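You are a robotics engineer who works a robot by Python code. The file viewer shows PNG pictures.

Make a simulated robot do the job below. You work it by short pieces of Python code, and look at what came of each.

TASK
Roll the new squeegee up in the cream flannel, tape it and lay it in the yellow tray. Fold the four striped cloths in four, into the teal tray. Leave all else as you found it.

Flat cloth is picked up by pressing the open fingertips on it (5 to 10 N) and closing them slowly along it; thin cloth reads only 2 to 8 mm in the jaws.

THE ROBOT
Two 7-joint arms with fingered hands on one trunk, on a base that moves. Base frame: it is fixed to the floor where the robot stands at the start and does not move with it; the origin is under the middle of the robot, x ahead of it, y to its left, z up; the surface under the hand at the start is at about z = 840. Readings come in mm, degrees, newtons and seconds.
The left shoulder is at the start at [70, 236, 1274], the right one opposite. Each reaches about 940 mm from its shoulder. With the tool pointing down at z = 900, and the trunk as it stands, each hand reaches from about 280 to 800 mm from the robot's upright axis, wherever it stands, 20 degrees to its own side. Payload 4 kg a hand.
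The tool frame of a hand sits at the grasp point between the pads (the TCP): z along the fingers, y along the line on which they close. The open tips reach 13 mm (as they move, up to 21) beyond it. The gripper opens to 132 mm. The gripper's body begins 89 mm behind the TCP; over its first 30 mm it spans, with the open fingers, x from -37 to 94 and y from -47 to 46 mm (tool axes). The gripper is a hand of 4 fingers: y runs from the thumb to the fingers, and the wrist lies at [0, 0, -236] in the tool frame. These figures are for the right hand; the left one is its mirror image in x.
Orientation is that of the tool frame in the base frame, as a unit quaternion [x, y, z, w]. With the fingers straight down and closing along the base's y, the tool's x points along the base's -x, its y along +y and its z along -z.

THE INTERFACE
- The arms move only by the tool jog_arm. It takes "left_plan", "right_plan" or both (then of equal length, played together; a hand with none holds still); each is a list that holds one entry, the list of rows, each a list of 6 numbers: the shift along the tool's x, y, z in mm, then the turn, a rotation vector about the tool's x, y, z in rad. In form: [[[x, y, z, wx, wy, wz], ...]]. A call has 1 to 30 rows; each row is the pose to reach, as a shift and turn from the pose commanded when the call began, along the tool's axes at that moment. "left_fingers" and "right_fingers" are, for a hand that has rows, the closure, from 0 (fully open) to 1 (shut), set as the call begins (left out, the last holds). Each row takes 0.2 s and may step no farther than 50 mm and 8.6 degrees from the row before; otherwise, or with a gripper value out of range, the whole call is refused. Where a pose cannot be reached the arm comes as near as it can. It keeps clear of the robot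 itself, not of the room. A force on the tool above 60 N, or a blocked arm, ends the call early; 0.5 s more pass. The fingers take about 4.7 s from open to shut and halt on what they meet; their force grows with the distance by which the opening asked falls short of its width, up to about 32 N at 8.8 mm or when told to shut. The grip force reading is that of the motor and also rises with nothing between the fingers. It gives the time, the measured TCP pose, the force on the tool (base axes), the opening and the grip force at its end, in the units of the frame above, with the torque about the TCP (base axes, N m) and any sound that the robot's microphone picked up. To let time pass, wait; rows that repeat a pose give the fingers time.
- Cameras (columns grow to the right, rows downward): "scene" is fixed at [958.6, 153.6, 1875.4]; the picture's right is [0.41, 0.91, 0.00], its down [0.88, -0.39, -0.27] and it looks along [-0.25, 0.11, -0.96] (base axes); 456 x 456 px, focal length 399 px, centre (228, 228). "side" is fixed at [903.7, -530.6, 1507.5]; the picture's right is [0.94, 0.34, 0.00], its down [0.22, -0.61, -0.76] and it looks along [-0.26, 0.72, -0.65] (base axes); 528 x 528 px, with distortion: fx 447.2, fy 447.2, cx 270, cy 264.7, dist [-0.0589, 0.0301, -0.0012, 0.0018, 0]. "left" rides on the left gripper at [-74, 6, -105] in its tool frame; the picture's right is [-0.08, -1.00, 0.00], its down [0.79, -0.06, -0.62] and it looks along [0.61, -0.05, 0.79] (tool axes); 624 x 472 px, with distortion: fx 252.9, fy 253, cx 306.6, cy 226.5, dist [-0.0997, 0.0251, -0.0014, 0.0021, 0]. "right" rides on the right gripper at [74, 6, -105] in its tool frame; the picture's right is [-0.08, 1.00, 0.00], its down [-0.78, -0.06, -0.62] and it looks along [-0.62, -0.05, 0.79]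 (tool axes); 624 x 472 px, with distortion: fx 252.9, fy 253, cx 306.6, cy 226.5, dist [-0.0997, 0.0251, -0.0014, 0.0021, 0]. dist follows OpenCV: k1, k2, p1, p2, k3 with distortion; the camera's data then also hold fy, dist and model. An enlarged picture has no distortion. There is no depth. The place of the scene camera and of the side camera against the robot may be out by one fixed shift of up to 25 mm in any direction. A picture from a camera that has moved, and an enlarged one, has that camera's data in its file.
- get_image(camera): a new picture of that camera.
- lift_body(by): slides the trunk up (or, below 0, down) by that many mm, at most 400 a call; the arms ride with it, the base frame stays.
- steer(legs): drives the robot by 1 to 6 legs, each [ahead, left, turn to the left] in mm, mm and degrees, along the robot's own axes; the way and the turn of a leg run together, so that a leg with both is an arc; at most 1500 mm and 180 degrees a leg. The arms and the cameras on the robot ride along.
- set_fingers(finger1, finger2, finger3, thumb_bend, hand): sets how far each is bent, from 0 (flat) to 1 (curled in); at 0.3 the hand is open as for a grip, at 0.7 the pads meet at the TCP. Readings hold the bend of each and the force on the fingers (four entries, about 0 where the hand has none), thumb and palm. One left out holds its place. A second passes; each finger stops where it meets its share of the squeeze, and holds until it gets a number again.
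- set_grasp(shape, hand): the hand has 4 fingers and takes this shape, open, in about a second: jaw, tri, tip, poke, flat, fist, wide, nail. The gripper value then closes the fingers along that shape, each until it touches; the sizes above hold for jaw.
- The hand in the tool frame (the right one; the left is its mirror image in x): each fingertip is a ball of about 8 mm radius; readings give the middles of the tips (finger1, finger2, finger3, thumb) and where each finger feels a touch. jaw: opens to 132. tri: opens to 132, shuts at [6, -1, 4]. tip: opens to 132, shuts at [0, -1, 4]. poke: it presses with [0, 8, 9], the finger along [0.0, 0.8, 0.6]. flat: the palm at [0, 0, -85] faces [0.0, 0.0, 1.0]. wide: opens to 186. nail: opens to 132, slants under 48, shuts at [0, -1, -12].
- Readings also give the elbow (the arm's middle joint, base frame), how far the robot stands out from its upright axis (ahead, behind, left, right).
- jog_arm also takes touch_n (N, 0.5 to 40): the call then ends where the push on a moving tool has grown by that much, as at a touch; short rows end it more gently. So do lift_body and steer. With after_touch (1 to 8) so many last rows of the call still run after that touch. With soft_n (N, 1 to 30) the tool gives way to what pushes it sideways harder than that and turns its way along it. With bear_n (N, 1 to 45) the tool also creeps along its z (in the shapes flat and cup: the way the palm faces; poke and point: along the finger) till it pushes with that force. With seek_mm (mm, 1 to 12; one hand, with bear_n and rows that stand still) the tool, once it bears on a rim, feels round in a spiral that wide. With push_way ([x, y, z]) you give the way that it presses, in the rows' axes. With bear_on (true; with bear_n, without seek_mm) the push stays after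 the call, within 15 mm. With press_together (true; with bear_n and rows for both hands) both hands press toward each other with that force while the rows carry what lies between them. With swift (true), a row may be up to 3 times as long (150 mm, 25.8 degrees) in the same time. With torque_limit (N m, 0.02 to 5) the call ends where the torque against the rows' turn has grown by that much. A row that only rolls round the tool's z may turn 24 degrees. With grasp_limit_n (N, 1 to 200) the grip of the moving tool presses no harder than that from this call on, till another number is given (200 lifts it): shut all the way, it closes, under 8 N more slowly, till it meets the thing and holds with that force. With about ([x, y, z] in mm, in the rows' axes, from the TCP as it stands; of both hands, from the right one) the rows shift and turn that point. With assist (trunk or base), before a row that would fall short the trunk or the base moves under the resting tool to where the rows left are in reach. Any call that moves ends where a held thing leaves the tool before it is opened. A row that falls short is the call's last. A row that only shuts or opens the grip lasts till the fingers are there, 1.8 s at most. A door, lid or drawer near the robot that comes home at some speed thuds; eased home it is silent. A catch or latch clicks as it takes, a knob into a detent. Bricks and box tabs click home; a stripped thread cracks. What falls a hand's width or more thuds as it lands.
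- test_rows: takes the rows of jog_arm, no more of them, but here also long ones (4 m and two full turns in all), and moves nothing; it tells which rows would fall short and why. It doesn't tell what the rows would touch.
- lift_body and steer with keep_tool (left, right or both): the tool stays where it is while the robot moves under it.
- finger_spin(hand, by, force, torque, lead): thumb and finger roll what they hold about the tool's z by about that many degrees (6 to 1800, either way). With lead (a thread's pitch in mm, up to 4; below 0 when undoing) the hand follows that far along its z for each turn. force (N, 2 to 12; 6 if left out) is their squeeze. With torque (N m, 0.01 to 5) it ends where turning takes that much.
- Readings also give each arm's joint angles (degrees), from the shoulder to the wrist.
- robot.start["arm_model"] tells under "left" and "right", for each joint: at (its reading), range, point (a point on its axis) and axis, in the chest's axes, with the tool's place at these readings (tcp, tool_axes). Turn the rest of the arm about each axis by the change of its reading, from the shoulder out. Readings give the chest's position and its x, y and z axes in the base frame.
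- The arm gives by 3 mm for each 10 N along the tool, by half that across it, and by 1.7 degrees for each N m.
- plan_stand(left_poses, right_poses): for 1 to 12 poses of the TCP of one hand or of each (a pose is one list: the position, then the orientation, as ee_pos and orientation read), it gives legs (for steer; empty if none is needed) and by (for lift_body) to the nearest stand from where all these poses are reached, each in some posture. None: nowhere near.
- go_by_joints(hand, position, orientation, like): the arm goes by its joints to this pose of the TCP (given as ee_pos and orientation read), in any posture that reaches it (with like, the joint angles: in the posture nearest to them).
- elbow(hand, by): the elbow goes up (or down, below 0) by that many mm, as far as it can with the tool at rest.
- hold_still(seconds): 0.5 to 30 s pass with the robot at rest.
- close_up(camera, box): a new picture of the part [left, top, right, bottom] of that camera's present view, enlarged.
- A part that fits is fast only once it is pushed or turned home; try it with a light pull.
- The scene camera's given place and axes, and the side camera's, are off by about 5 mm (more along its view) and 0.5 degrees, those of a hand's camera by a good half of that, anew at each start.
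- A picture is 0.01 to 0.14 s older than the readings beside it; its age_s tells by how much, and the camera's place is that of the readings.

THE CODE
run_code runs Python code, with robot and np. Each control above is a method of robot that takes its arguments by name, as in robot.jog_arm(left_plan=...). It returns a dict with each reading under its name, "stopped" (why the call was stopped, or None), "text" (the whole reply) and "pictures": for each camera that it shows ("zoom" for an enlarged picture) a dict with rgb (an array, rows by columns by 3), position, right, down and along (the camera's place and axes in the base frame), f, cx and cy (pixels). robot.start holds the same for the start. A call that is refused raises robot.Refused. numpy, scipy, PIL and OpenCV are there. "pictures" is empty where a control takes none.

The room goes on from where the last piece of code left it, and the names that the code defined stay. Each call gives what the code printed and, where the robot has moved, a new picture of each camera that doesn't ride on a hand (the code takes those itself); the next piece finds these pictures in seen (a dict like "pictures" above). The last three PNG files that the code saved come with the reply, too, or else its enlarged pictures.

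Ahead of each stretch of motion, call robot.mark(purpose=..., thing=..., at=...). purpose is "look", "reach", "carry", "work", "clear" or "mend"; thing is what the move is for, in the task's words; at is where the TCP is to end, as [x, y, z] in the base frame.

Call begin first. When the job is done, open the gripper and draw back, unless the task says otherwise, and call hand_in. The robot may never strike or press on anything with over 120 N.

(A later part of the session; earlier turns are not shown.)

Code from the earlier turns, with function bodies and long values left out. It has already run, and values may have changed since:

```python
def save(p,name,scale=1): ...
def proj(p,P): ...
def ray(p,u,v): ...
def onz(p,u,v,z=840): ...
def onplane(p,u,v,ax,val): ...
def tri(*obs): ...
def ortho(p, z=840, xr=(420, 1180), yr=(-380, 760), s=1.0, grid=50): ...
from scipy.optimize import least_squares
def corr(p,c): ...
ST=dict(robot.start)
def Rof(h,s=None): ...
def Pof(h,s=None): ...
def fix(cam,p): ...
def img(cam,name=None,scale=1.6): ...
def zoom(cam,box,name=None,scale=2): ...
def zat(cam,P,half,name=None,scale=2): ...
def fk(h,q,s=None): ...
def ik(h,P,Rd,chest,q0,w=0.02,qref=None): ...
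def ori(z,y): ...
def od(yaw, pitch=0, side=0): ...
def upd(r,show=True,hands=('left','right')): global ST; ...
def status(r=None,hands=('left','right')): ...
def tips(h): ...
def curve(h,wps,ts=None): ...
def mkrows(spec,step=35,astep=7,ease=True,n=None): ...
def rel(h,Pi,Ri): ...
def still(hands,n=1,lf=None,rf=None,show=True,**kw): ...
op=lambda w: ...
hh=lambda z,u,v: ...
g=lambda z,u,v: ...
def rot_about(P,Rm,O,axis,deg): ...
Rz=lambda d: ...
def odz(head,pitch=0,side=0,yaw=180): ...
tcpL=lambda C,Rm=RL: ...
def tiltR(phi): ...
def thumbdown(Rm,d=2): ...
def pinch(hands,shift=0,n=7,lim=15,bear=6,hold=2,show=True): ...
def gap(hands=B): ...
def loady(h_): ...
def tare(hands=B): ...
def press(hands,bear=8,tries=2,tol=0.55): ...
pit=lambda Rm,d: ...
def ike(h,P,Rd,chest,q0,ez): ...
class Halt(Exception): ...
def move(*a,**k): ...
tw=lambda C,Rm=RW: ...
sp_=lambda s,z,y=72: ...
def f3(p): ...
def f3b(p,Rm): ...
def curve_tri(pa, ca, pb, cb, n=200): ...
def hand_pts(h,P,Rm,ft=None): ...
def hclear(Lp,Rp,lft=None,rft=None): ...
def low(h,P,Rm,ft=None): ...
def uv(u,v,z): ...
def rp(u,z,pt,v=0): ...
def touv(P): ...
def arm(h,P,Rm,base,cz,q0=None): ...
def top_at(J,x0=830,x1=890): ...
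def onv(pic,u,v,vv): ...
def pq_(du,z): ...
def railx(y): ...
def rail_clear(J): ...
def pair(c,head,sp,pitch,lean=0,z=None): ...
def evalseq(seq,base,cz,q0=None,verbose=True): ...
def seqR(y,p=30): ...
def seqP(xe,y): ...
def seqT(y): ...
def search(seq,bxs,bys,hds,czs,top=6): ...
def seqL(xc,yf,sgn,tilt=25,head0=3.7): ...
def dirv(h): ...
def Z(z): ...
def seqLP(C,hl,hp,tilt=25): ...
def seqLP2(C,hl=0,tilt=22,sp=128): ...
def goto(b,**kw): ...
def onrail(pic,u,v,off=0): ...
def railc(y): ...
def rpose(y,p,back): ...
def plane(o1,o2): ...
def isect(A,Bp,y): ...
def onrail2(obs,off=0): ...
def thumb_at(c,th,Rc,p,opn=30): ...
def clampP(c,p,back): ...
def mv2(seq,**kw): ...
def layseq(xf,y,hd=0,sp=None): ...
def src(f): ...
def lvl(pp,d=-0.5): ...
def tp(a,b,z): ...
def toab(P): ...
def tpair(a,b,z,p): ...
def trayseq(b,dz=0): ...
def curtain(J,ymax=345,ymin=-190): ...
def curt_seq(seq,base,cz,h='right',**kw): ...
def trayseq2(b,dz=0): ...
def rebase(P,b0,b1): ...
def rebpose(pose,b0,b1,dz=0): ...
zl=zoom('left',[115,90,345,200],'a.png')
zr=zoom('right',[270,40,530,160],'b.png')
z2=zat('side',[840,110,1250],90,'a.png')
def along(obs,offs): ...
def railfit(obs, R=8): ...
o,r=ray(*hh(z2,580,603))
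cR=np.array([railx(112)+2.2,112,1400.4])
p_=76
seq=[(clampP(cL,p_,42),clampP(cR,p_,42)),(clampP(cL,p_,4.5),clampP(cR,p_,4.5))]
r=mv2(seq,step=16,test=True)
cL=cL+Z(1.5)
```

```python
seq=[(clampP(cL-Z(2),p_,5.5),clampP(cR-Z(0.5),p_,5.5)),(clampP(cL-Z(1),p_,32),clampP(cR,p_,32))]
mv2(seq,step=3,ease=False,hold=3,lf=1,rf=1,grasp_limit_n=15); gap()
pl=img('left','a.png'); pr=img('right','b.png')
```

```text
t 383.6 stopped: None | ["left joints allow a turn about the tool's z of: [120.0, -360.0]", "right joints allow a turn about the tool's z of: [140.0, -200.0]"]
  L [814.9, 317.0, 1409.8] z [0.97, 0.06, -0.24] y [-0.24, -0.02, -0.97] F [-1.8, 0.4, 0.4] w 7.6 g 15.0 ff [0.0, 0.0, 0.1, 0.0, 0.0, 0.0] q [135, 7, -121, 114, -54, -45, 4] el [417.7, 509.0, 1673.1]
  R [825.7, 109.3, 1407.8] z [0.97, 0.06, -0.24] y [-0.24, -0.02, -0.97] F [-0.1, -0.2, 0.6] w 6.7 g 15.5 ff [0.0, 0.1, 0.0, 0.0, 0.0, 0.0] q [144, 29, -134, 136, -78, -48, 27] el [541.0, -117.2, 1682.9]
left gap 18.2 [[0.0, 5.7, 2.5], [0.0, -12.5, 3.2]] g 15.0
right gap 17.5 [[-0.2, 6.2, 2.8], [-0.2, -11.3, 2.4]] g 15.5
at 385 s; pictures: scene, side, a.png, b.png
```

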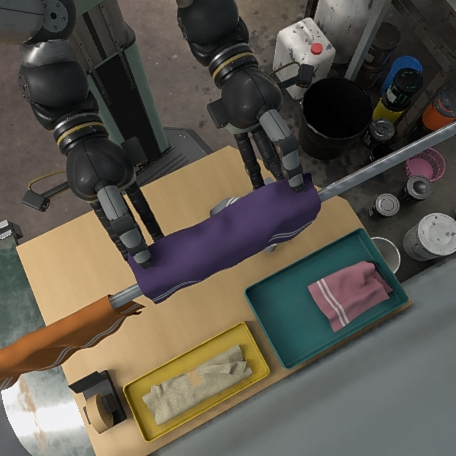

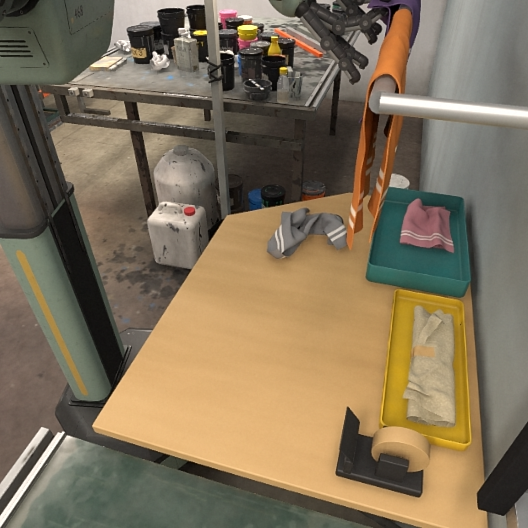

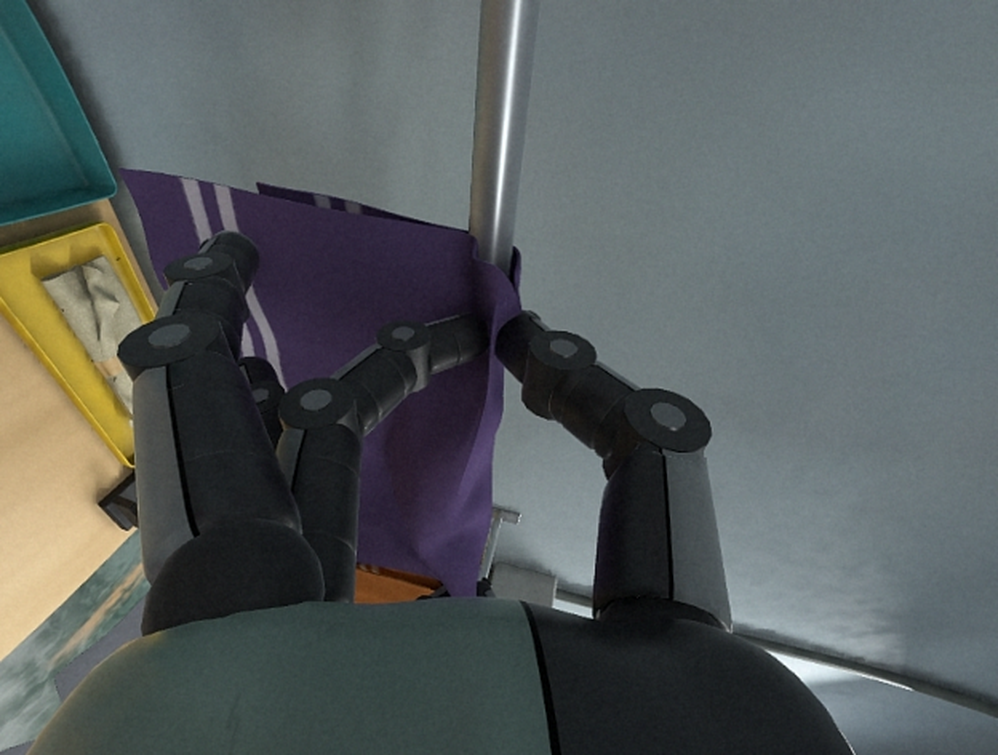

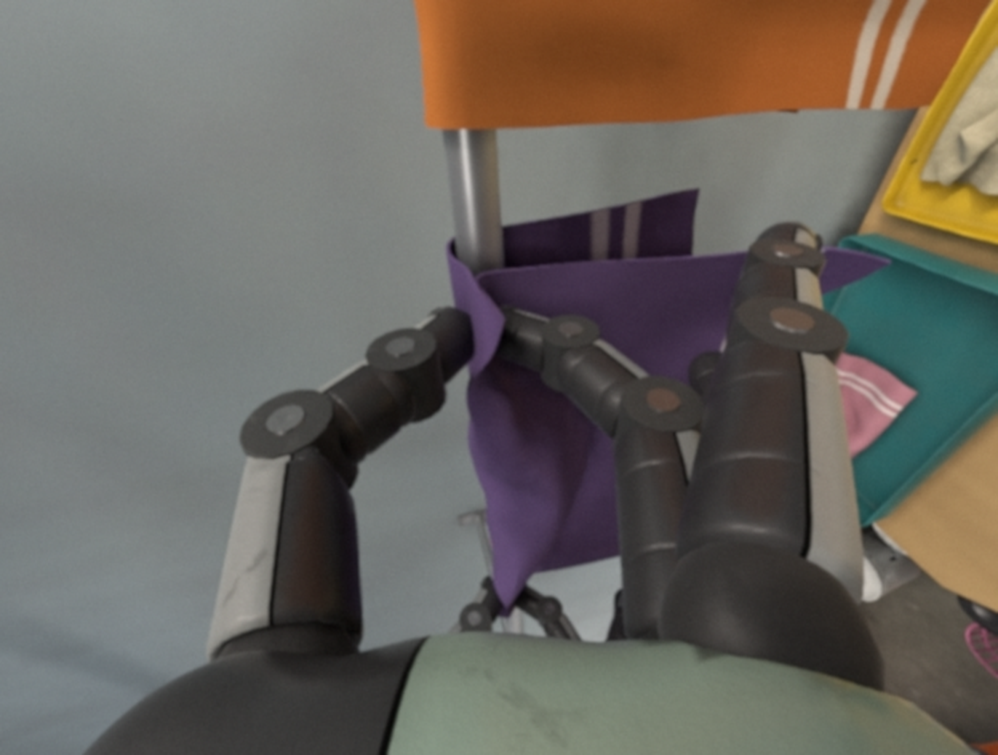

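```python
Bn=tuple(ST['robot x, y, heading'])
SP=float(np.linalg.norm(Pof('left')-Pof('right'))); print(SP)
qq={'left':np.array([105,10,-110,100,-70,10,20.]),'right':np.array([105,20,-115,95,-70,15,-20.])}
for hd in (90,-90):
    s=[pair([622,90,890],0,SP,18),pair([660,90,930],hd/2,168,4,4),pair([692,91,895],hd,122,0,6.5),pair([692,91,860],hd,122,0,6.5),pair([690,110,1020],hd*0.9,122,0,6.5)]
    print(hd,evalseq(s,Bn,1270,qq))
```

```text
207.99021611604715
0  l [102, -9, -116, 103, -62, -12, 5] e0/0 rail 255 el [517, 438, 1329] r [104, 67, -127, 141, -68, -33, -5] e0/0 rail 284 el [542, -280, 1291] arms 208
1  l [99, -12, -104, 92, -74, 3, 44] e0/0 rail 255 el [519, 417, 1316] r [110, 56, -123, 111, -66, 7, -66] e0/0 rail 150 el [580, -231, 1329] arms 193
2  l [85, -21, -96, 72, -82, -10, 77] e3/1 rail 246 el [515, 365, 1238] r [106, 35, -129, 92, -62, 18, -108] e0/0 rail 137 el [635, -115, 1336] arms 141
3  l [78, -21, -96, 68, -82, -16, 73] e3/1 rail 263 el [509, 364, 1203] r [102, 34, -130, 90, -59, 16, -109] e0/0 rail 155 el [640, -108, 1315] arms 140
4  l [105, -16, -94, 83, -82, 9, 74] e0/0 rail 210 el [511, 396, 1352] r [118, 36, -123, 96, -73, 27, -99] e0/0 rail 58 el [612, -129, 1397] arms 153
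90 -1.8
0  l [102, -9, -116, 103, -62, -12, 5] e0/0 rail 255 el [517, 438, 1329] r [104, 67, -127, 141, -68, -33, -5] e0/0 rail 284 el [542, -280, 1291] arms 208
1  l [105, -21, -123, 62, -55, 31, -61] e0/0 rail 170 el [511, 369, 1335] r [109, 58, -120, 139, -74, -9, 49] e0/0 rail 242 el [575, -238, 1325] arms 169
2  l [86, -21, -98, 48, -76, 7, -126] e51/10 rail 169 el [516, 366, 1247] r [101, 45, -117, 128, -71, -12, 96] e0/0 rail 202 el [619, -171, 1306] arms 119
3  l [81, -21, -96, 45, -76, 0, -129] e53/10 rail 194 el [512, 365, 1219] r [96, 44, -119, 125, -67, -16, 94] e0/0 rail 206 el [623, -166, 1285] arms 119
4  l [108, -21, -110, 54, -72, 34, -108] e36/7 rail 107 el [505, 364, 1358] r [116, 47, -108, 134, -79, 7, 92] e0/0 rail 209 el [596, -185, 1376] arms 121
-90 -61.6
at 385 s; pictures: none, as the robot has not moved
```

```python
for hd,F in ((-15,(636,112)),(-20,(640,118)),(-10,(630,108))):
    F=np.array([*F,0.]); d=dirv(hd); C=F+72*d
    s=layseq(F[0],F[1],hd)+[pair(F+38*d+Z(930),hd+45,168,4,4),pair(C+Z(895),hd+90,122,0,6.5),pair(C+Z(860),hd+90,122,0,6.5),pair(C+Z(1020),hd+80,122,0,6.5)]
    v=dirv(hd+90); print(hd,evalseq(s,Bn,1270,qq,verbose=(hd==-15)),'corners',[(F+u*d+w*v).round()[:2].tolist() for u in (-9,156) for w in (-128,128)])
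```

```text
0  l [113, -18, -124, 64, -46, 17, -29] e0/0 rail 124 el [501, 383, 1382] r [119, 61, -120, 120, -79, -14, -2] e0/0 rail 142 el [552, -258, 1350] arms 201
1  l [113, -15, -123, 72, -45, 12, -26] e0/0 rail 149 el [502, 401, 1383] r [117, 61, -121, 125, -79, -17, 2] e0/0 rail 169 el [554, -257, 1344] arms 203
2  l [110, -10, -125, 89, -43, -1, -20] e0/0 rail 221 el [508, 432, 1369] r [109, 58, -125, 134, -76, -28, 16] e0/0 rail 239 el [575, -239, 1320] arms 201
3  l [108, -9, -126, 95, -43, -5, -17] e0/0 rail 244 el [510, 442, 1359] r [104, 54, -126, 138, -75, -32, 22] e0/0 rail 231 el [591, -221, 1306] arms 197
4  l [108, -8, -127, 98, -44, -6, -16] e0/0 rail 249 el [511, 445, 1357] r [102, 53, -127, 139, -74, -32, 25] e0/0 rail 227 el [597, -213, 1300] arms 194
5  l [106, -10, -113, 92, -61, 10, 27] e0/0 rail 237 el [512, 429, 1355] r [110, 57, -123, 114, -66, 4, -49] e0/0 rail 157 el [576, -236, 1328] arms 193
6  l [96, -20, -109, 76, -68, 5, 66] e0/0 rail 246 el [517, 370, 1294] r [106, 37, -130, 91, -61, 19, -96] e0/0 rail 134 el [631, -128, 1335] arms 163
7  l [91, -21, -111, 73, -67, 1, 64] e0/0 rail 264 el [517, 368, 1264] r [102, 36, -130, 89, -58, 17, -97] e0/0 rail 153 el [636, -121, 1315] arms 163
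8  l [107, -16, -98, 80, -77, 13, 56] e0/0 rail 193 el [508, 395, 1363] r [120, 41, -125, 96, -73, 27, -88] e0/0 rail 53 el [602, -158, 1393] arms 163
-15 2.0 corners [[594.0, -9.0], [660.0, 238.0], [754.0, -52.0], [820.0, 195.0]]
-20 2.1 corners [[588.0, 1.0], [675.0, 241.0], [743.0, -56.0], [830.0, 185.0]]
-10 2.0 corners [[599.0, -16.0], [643.0, 236.0], [761.0, -45.0], [806.0, 207.0]]
at 385 s; pictures: none, as the robot has not moved
```

```python
HD=-14; F=np.array([634,100,0.]); d=dirv(HD)
c0=(Pof('left')+Pof('right'))/2
seq=[pair(c0+[-45,-2,62],3.7,SP,60),pair(c0+[-108,-12,92],2,SP,46),pair([690,150,1450],-5,SP,36),pair(F+90*d+Z(1340),HD,SP,28)]
r=mv2(seq,step=28,test=True)
if 'every row' in r['text']:
    robot.mark(purpose='carry',thing='purple striped cloth',at=(F+90*d+Z(1170)).round().tolist())
    mv2(seq,step=28); gap()
    upd(robot.lift_body(by=-170))
    ps=img('scene'); pd=img('side'); z2=zat('side',(Pof('left')+Pof('right'))/2-Z(80),170,'a.png'); pl=img('left','b.png'); pr=img('right','c.png')
```

```text
rows 15 every row is in reach
left fingertips at the last pose, as now bent (base frame): [[686.0, 219.0, 1299.0], [741.0, 181.0, 1335.0], [669.0, 176.0, 1298.0], [757.0, 177.0, 1342.0]]
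right fingertips at the last pose, as now bent (base frame): [[618.0, -27.0, 1299.0], [693.0, -22.0, 1334.0], [638.0, 15.0, 1300.0], [707.0, -25.0, 1343.0]]
t 390.6 stopped: None | ["left joints allow a turn about the tool's z of: [160.0, -200.0]", "right joints allow a turn about the tool's z of: [160.0, -180.0]"]
  L [744.4, 179.3, 1339.5] z [0.46, -0.11, -0.88] y [-0.86, 0.22, -0.47] F [-0.9, 0.2, 0.2] w 6.8 g 14.8 ff [0.0, 0.0, 0.0, 0.0, 0.0, 0.0] q [133, -3, -110, 92, -54, 16, -18] el [436.0, 448.1, 1670.1]
  R [696.0, -22.6, 1339.8] z [0.45, -0.12, -0.88] y [-0.86, 0.21, -0.47] F [-0.4, -0.1, 0.2] w 6.7 g 15.0 ff [0.0, 0.1, 0.0, 0.1, 0.0, 0.0] q [159, 54, -131, 138, -84, 11, 12] el [474.9, -258.2, 1644.1]
left gap 18.5 [[-0.3, 6.0, 2.8], [0.0, -12.5, 3.2]] g 14.8
right gap 17.9 [[0.2, 6.5, 4.0], [-0.2, -11.3, 2.4]] g 15.0
t 393.3 stopped: None | []
  L [744.8, 179.2, 1171.0] z [0.46, -0.11, -0.88] y [-0.86, 0.22, -0.47] F [-0.7, 0.2, 0.7] w 6.8 g 15.2 ff [0.0, 0.0, 0.0, 0.0, 0.1, 0.1] q [134, -3, -110, 92, -54, 17, -18] el [434.1, 447.1, 1502.0]
  R [695.4, -22.8, 1170.3] z [0.45, -0.12, -0.88] y [-0.86, 0.21, -0.47] F [-0.2, -0.2, 0.3] w 6.7 g 14.9 ff [0.0, 0.0, 0.0, 0.1, 0.0, 0.0] q [160, 54, -131, 138, -84, 11, 12] el [473.9, -259.2, 1474.1]
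at 394 s; pictures: scene, side, a.png, b.png, c.png
```

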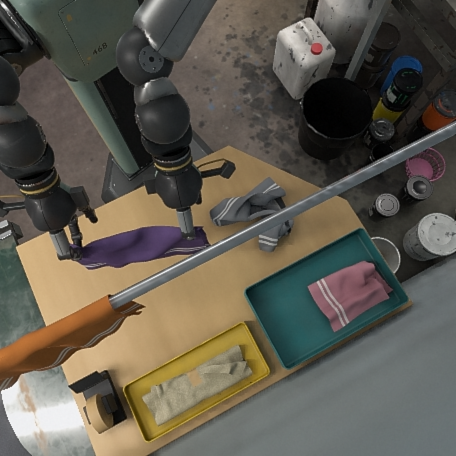

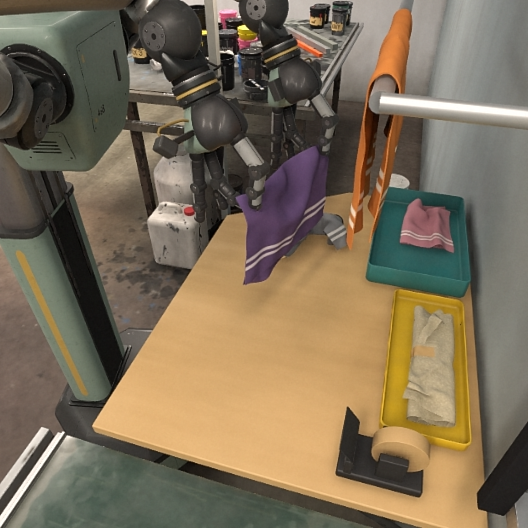

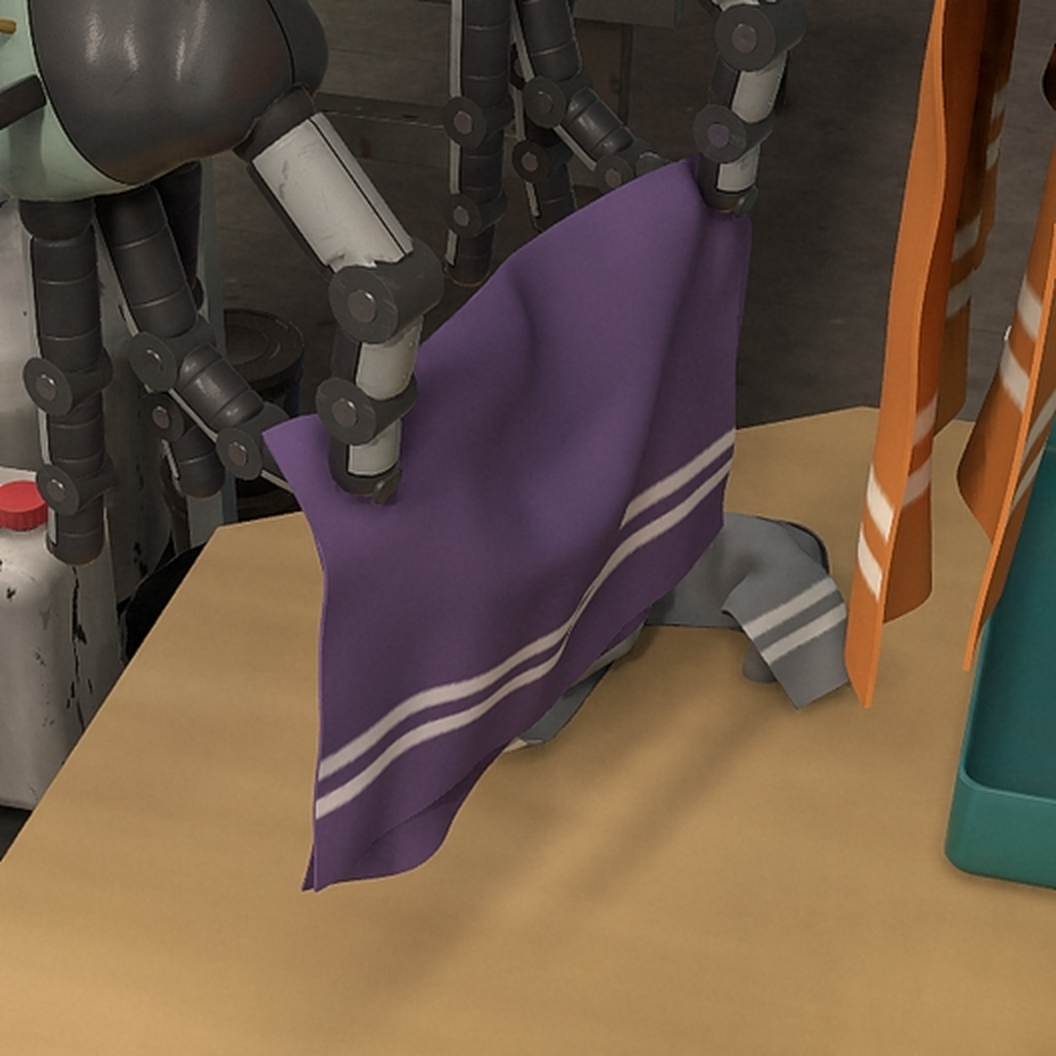

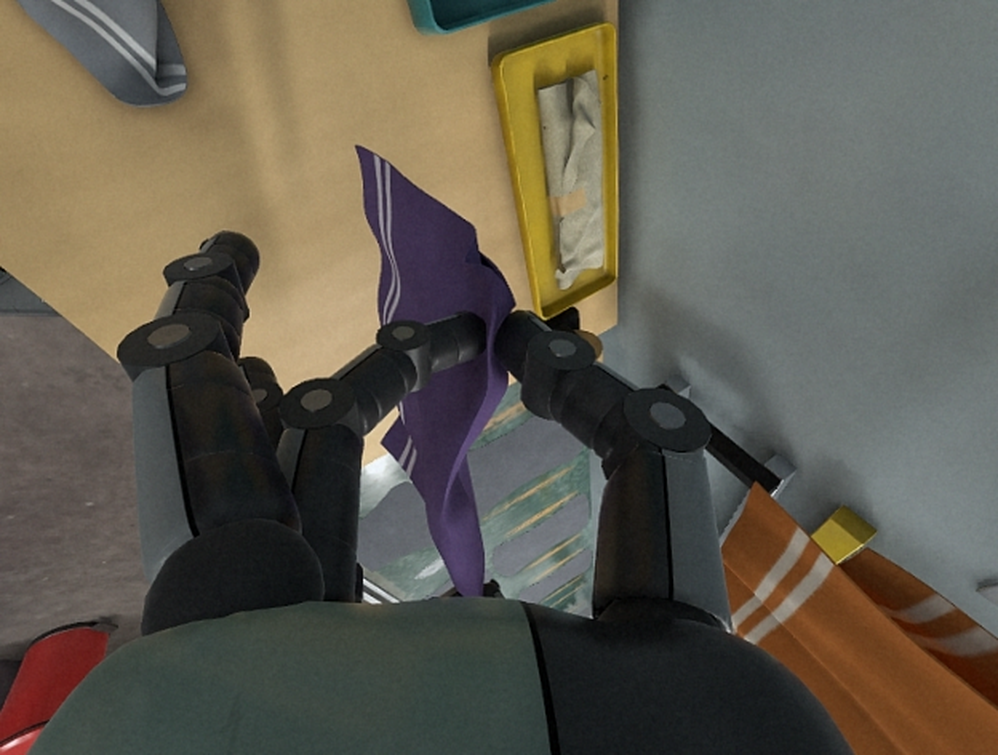

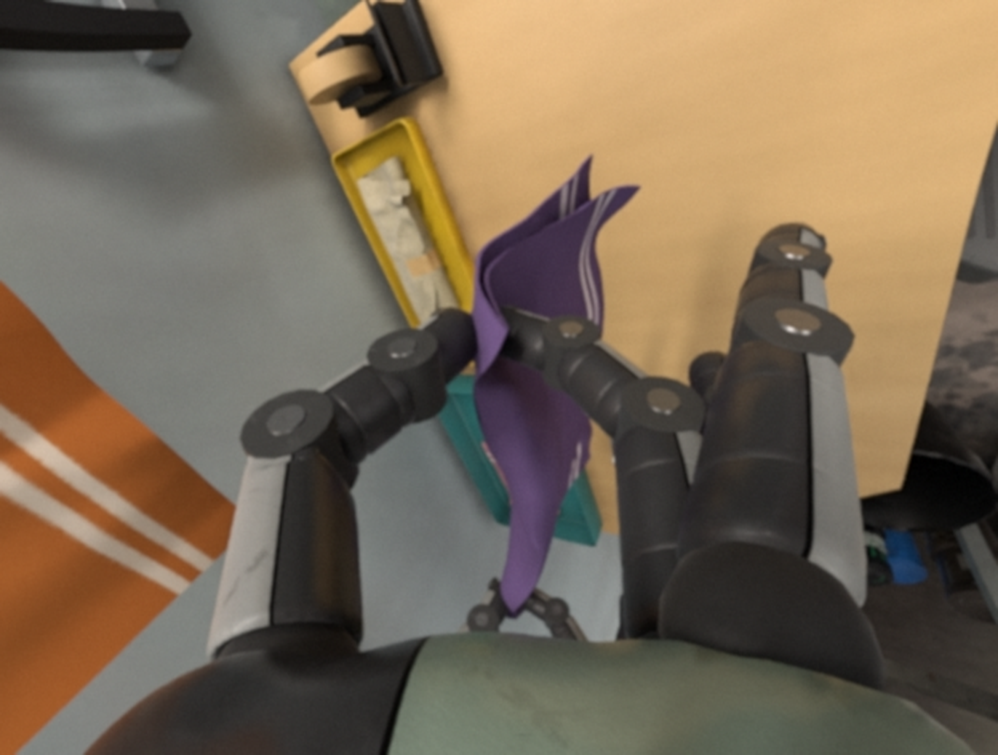

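```python
print('R far',tri(hh(z2,317,891),g(pr,590,156)),'R near',tri(hh(z2,303,889),g(pr,638,186)))
print('L',tri(hh(z2,723,528),g(pl,356,145)))
print(Pof('left'),Pof('right'))
z1=zat('scene',(Pof('left')+Pof('right'))/2-Z(80),170,'a.png')
```

```text
R far (array([ 696.1,  -51.7, 1038.2]), [1.3, 1.3]) R near (array([ 680. ,  -26.9, 1012.3]), [1.5, 1.5])
L (array([ 752.9,  209.6, 1015.9]), [3.5, 3.5])
[ 744.8  179.2 1171. ] [ 695.4  -22.8 1170.3]
at 394 s; pictures: a.png
```

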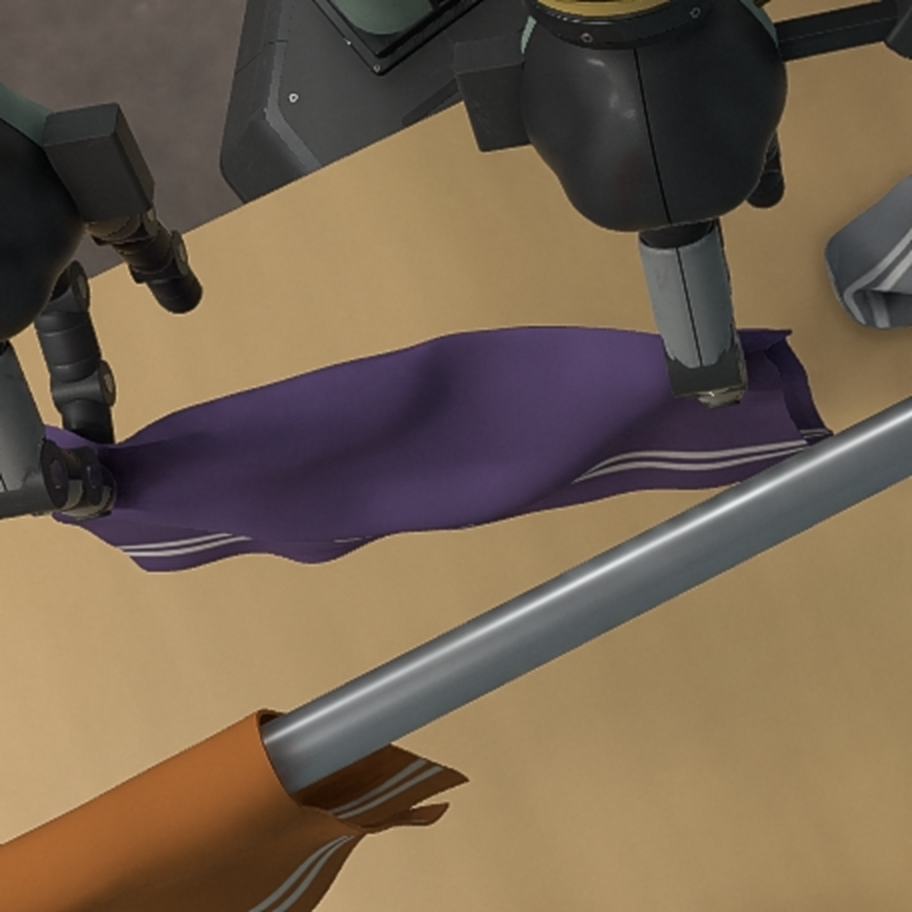

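```python
z3=zat('scene',[750,200,1060],60,'a.png'); z4=zat('side',[750,200,1080],90,'b.png'); z5=zoom('left',[200,70,350,220],'c.png')
print('near L',tri(hh(z1,833,436),g(pl,356,145)))
```

```text
near L (array([ 750. ,  209.4, 1015.7]), [0.8, 0.8])
at 394 s; pictures: a.png, b.png, c.png
```

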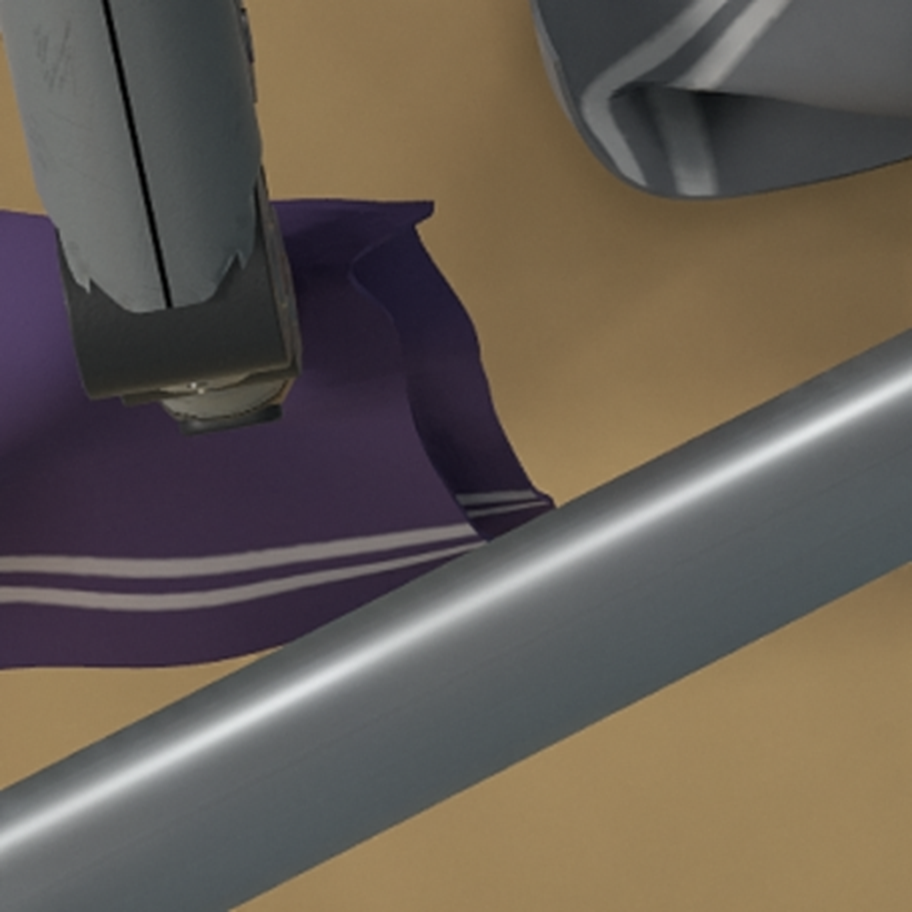

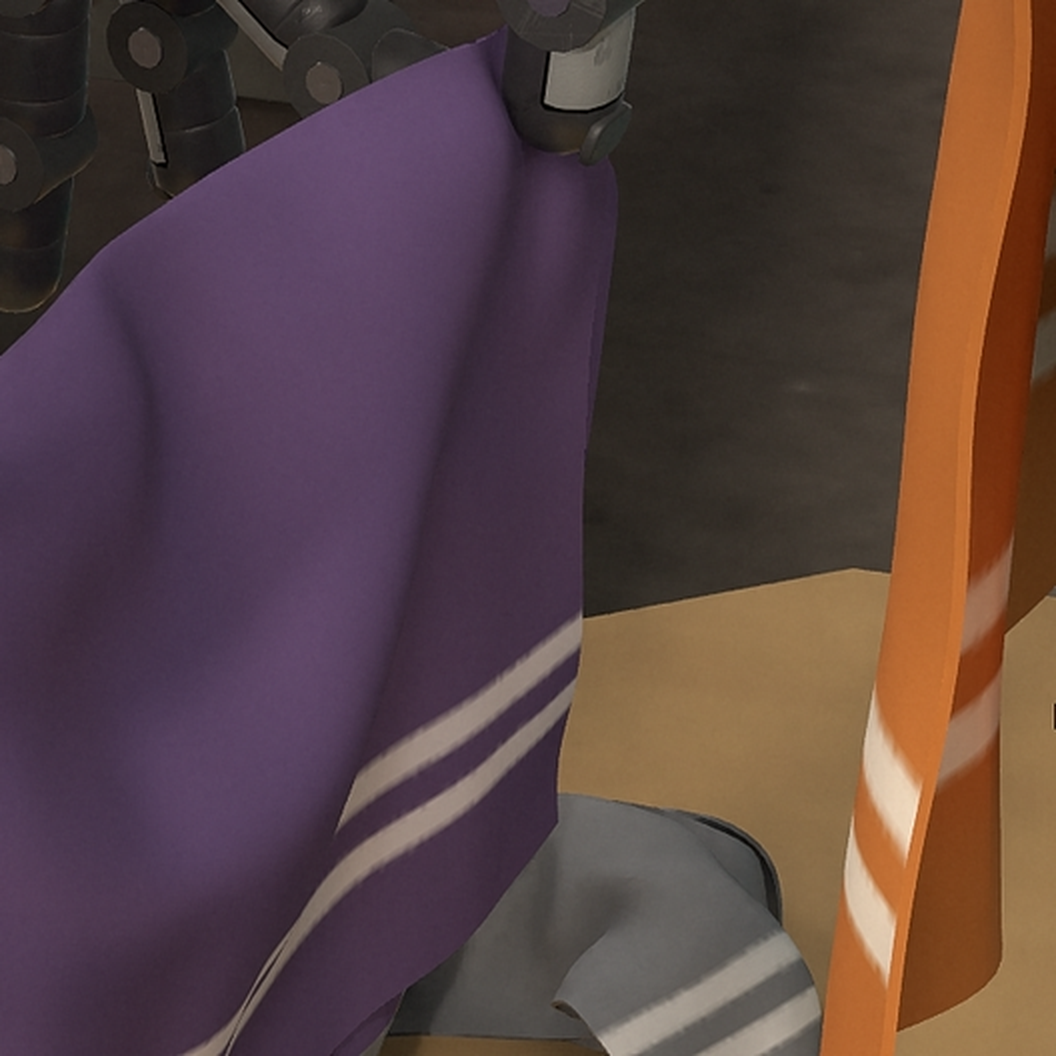

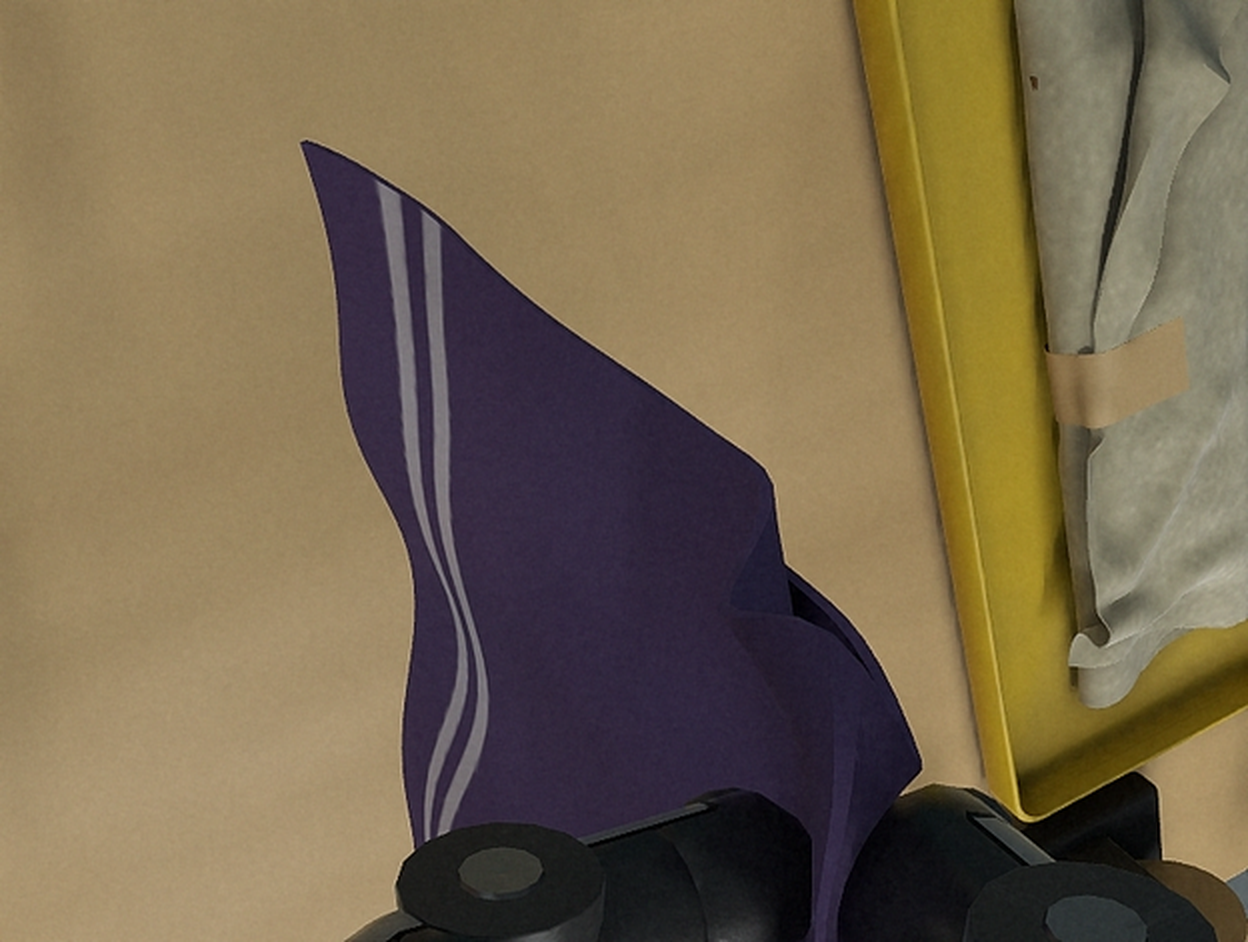

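```python
print('far stripe1',tri(hh(z3,468,532),hh(z4,581,627)),'far stripe2',tri(hh(z3,480,546),hh(z4,575,692)))
print('near stripe1',tri(hh(z3,533,493),hh(z5,431,217)),'near stripe2',tri(hh(z3,548,502),hh(z5,389,187)))
```

```text
far stripe1 (array([ 760.4,  196.3, 1066.8]), [0.3, 0.3]) far stripe2 (array([ 759.9,  197.6, 1053.1]), [0.1, 0.1])
near stripe1 (array([ 755.8,  206. , 1054.3]), [0.9, 0.9]) near stripe2 (array([ 754.6,  207.7, 1041.8]), [1.2, 1.2])
at 394 s; pictures: none, as the robot has not moved
```

```python
def lay2(F,hd,sp): 
    d=dirv(hd); return [pair(F+u*d+Z(z),hd,sp,p) for u,z,p in ((160,1075,26),(196,1016,25),(180,999,25),(140,980,24),(80,930,23),(36,895,21),(14,884,19))]
seq=lay2(F,HD,SP)
r=mv2(seq,step=20,test=True)
if 'every row' in r['text']:
    robot.mark(purpose='work',thing='purple striped cloth: lay it folded in half',at=(F+14*d+Z(884)).round().tolist())
    mv2(seq,step=20); gap()
    z1=zat('scene',F+80*d+Z(845),190,'a.png'); z2=zat('side',F+80*d+Z(850),190,'b.png')
```

```text
rows 23 every row is in reach
left fingertips at the last pose, as now bent (base frame): [[608.0, 238.0, 853.0], [669.0, 199.0, 878.0], [591.0, 195.0, 853.0], [685.0, 195.0, 883.0]]
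right fingertips at the last pose, as now bent (base frame): [[539.0, -7.0, 854.0], [619.0, -3.0, 878.0], [560.0, 35.0, 855.0], [634.0, -7.0, 885.0]]
t 398.7 stopped: None | ["left joints allow a turn about the tool's z of: [110.0, -200.0]", "right joints allow a turn about the tool's z of: [150.0, -190.0]"]
  L [672.9, 198.8, 882.6] z [0.32, -0.08, -0.95] y [-0.92, 0.23, -0.33] F [-0.6, -0.2, 0.6] w 6.7 g 15.0 ff [0.0, 0.0, 0.1, 0.1, 0.1, 0.1] q [103, -6, -120, 98, -51, -10, -17] el [515.8, 456.1, 1332.1]
  R [623.0, -3.7, 884.1] z [0.32, -0.07, -0.95] y [-0.92, 0.23, -0.32] F [-0.4, 0.1, 0.3] w 6.7 g 15.5 ff [0.0, 0.1, 0.0, 0.1, 0.0, 0.0] q [107, 53, -133, 141, -71, -33, 24] el [595.1, -221.0, 1314.9]
left gap 18.5 [[-0.3, 6.0, 2.8], [0.0, -12.5, 3.2]] g 15.0
right gap 17.9 [[0.2, 6.5, 4.0], [-0.2, -11.3, 2.4]] g 15.5
at 399 s; pictures: scene, side, a.png, b.png
```

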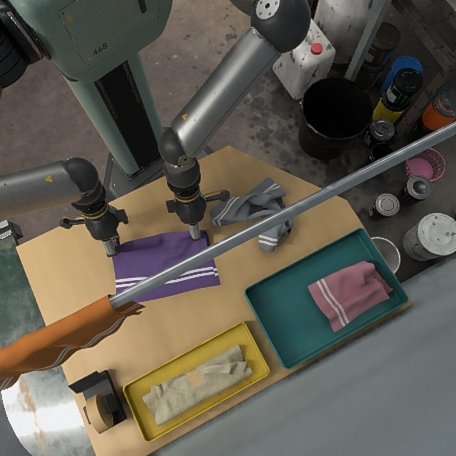

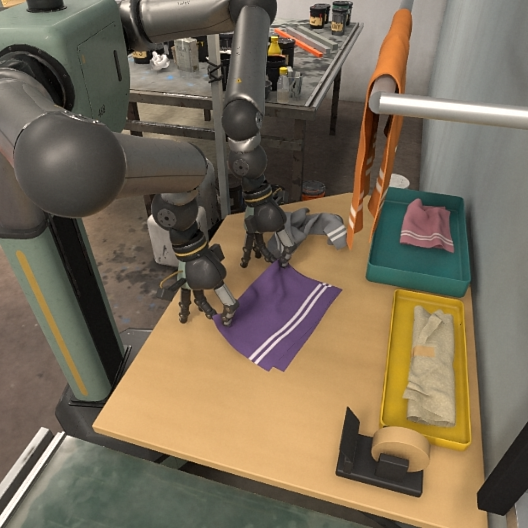

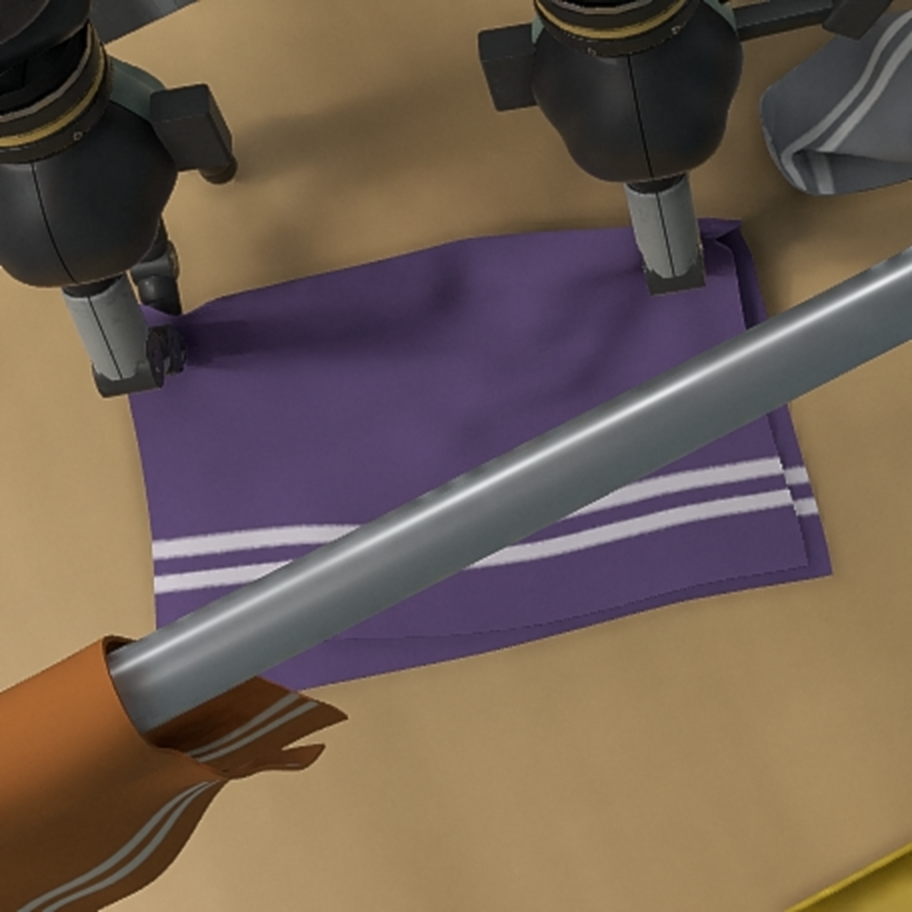

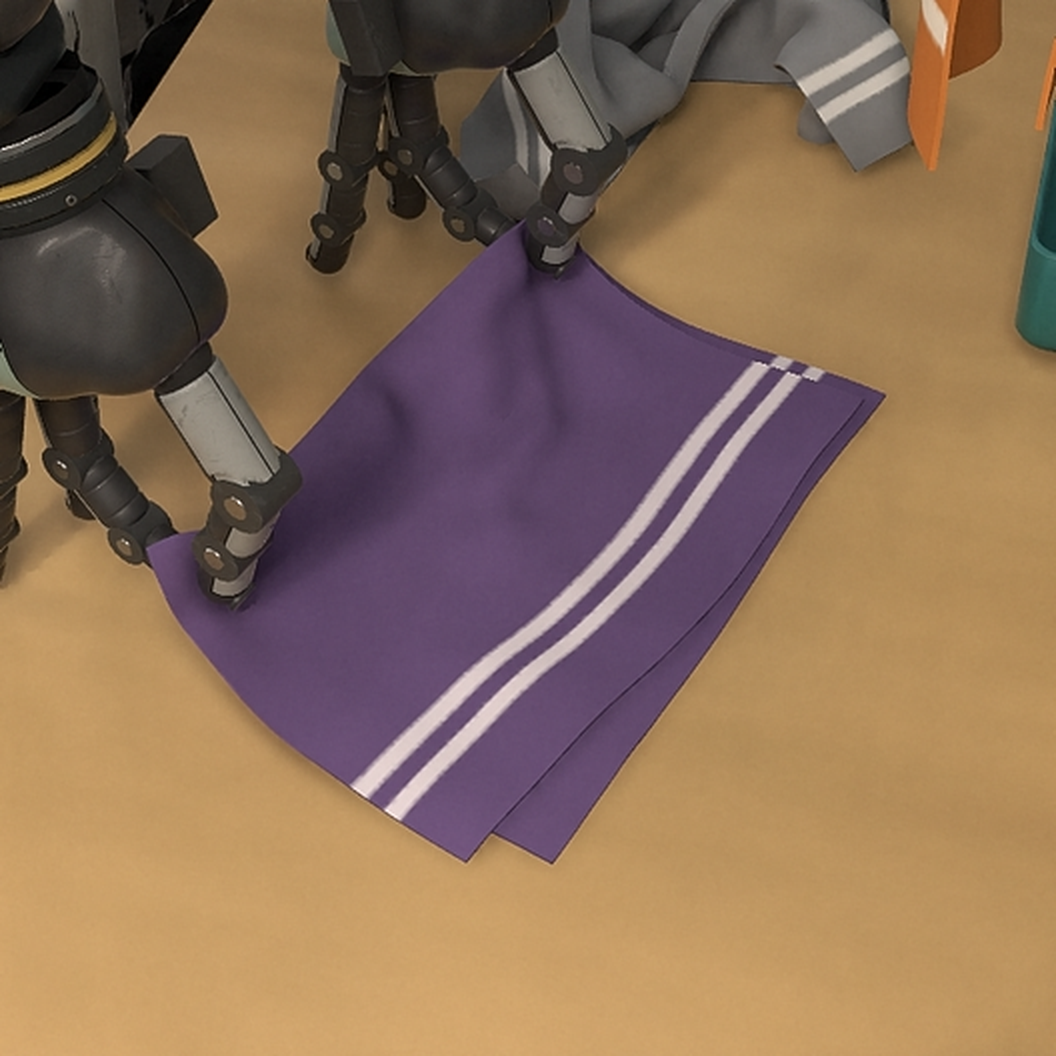

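```python
robot.mark(purpose='clear',thing='purple striped cloth',at=(F+20*d+Z(925)).round().tolist())
mv2([pair(F+2*d+Z(888),HD,SP,18)],n=5,hold=1,lf=op(40),rf=op(40),show=False)
mv2([pair(F+4*d+Z(908),HD,SP,15),pair(F+40*d+Z(925),HD,SP,8)],step=20)
z1=zat('scene',F+80*d+Z(845),190,'a.png'); z2=zat('side',F+80*d+Z(850),190,'b.png'); pr=img('right','c.png'); pl=img('left')
```

```text
t 402.0 stopped: None | ["left joints allow a turn about the tool's z of: [100.0, -210.0]", "right joints allow a turn about the tool's z of: [160.0, -180.0]"]
  L [698.3, 191.5, 925.3] z [0.14, -0.03, -0.99] y [-0.96, 0.24, -0.14] F [-0.4, -0.4, 0.3] w 40.7 g 0.0 ff [0.0, 0.1, 0.0, 0.0, 0.0, 0.0] q [106, -11, -118, 83, -58, 12, -24] el [513.1, 425.1, 1352.9]
  R [648.5, -10.2, 924.6] z [0.13, -0.03, -0.99] y [-0.96, 0.24, -0.14] F [-0.1, 0.0, 0.6] w 40.9 g 0.0 ff [0.0, 0.0, 0.0, 0.0, 0.0, 0.0] q [115, 61, -128, 133, -72, -10, 8] el [562.1, -260.1, 1333.1]
at 402 s; pictures: scene, side, a.png, b.png, c.png
```

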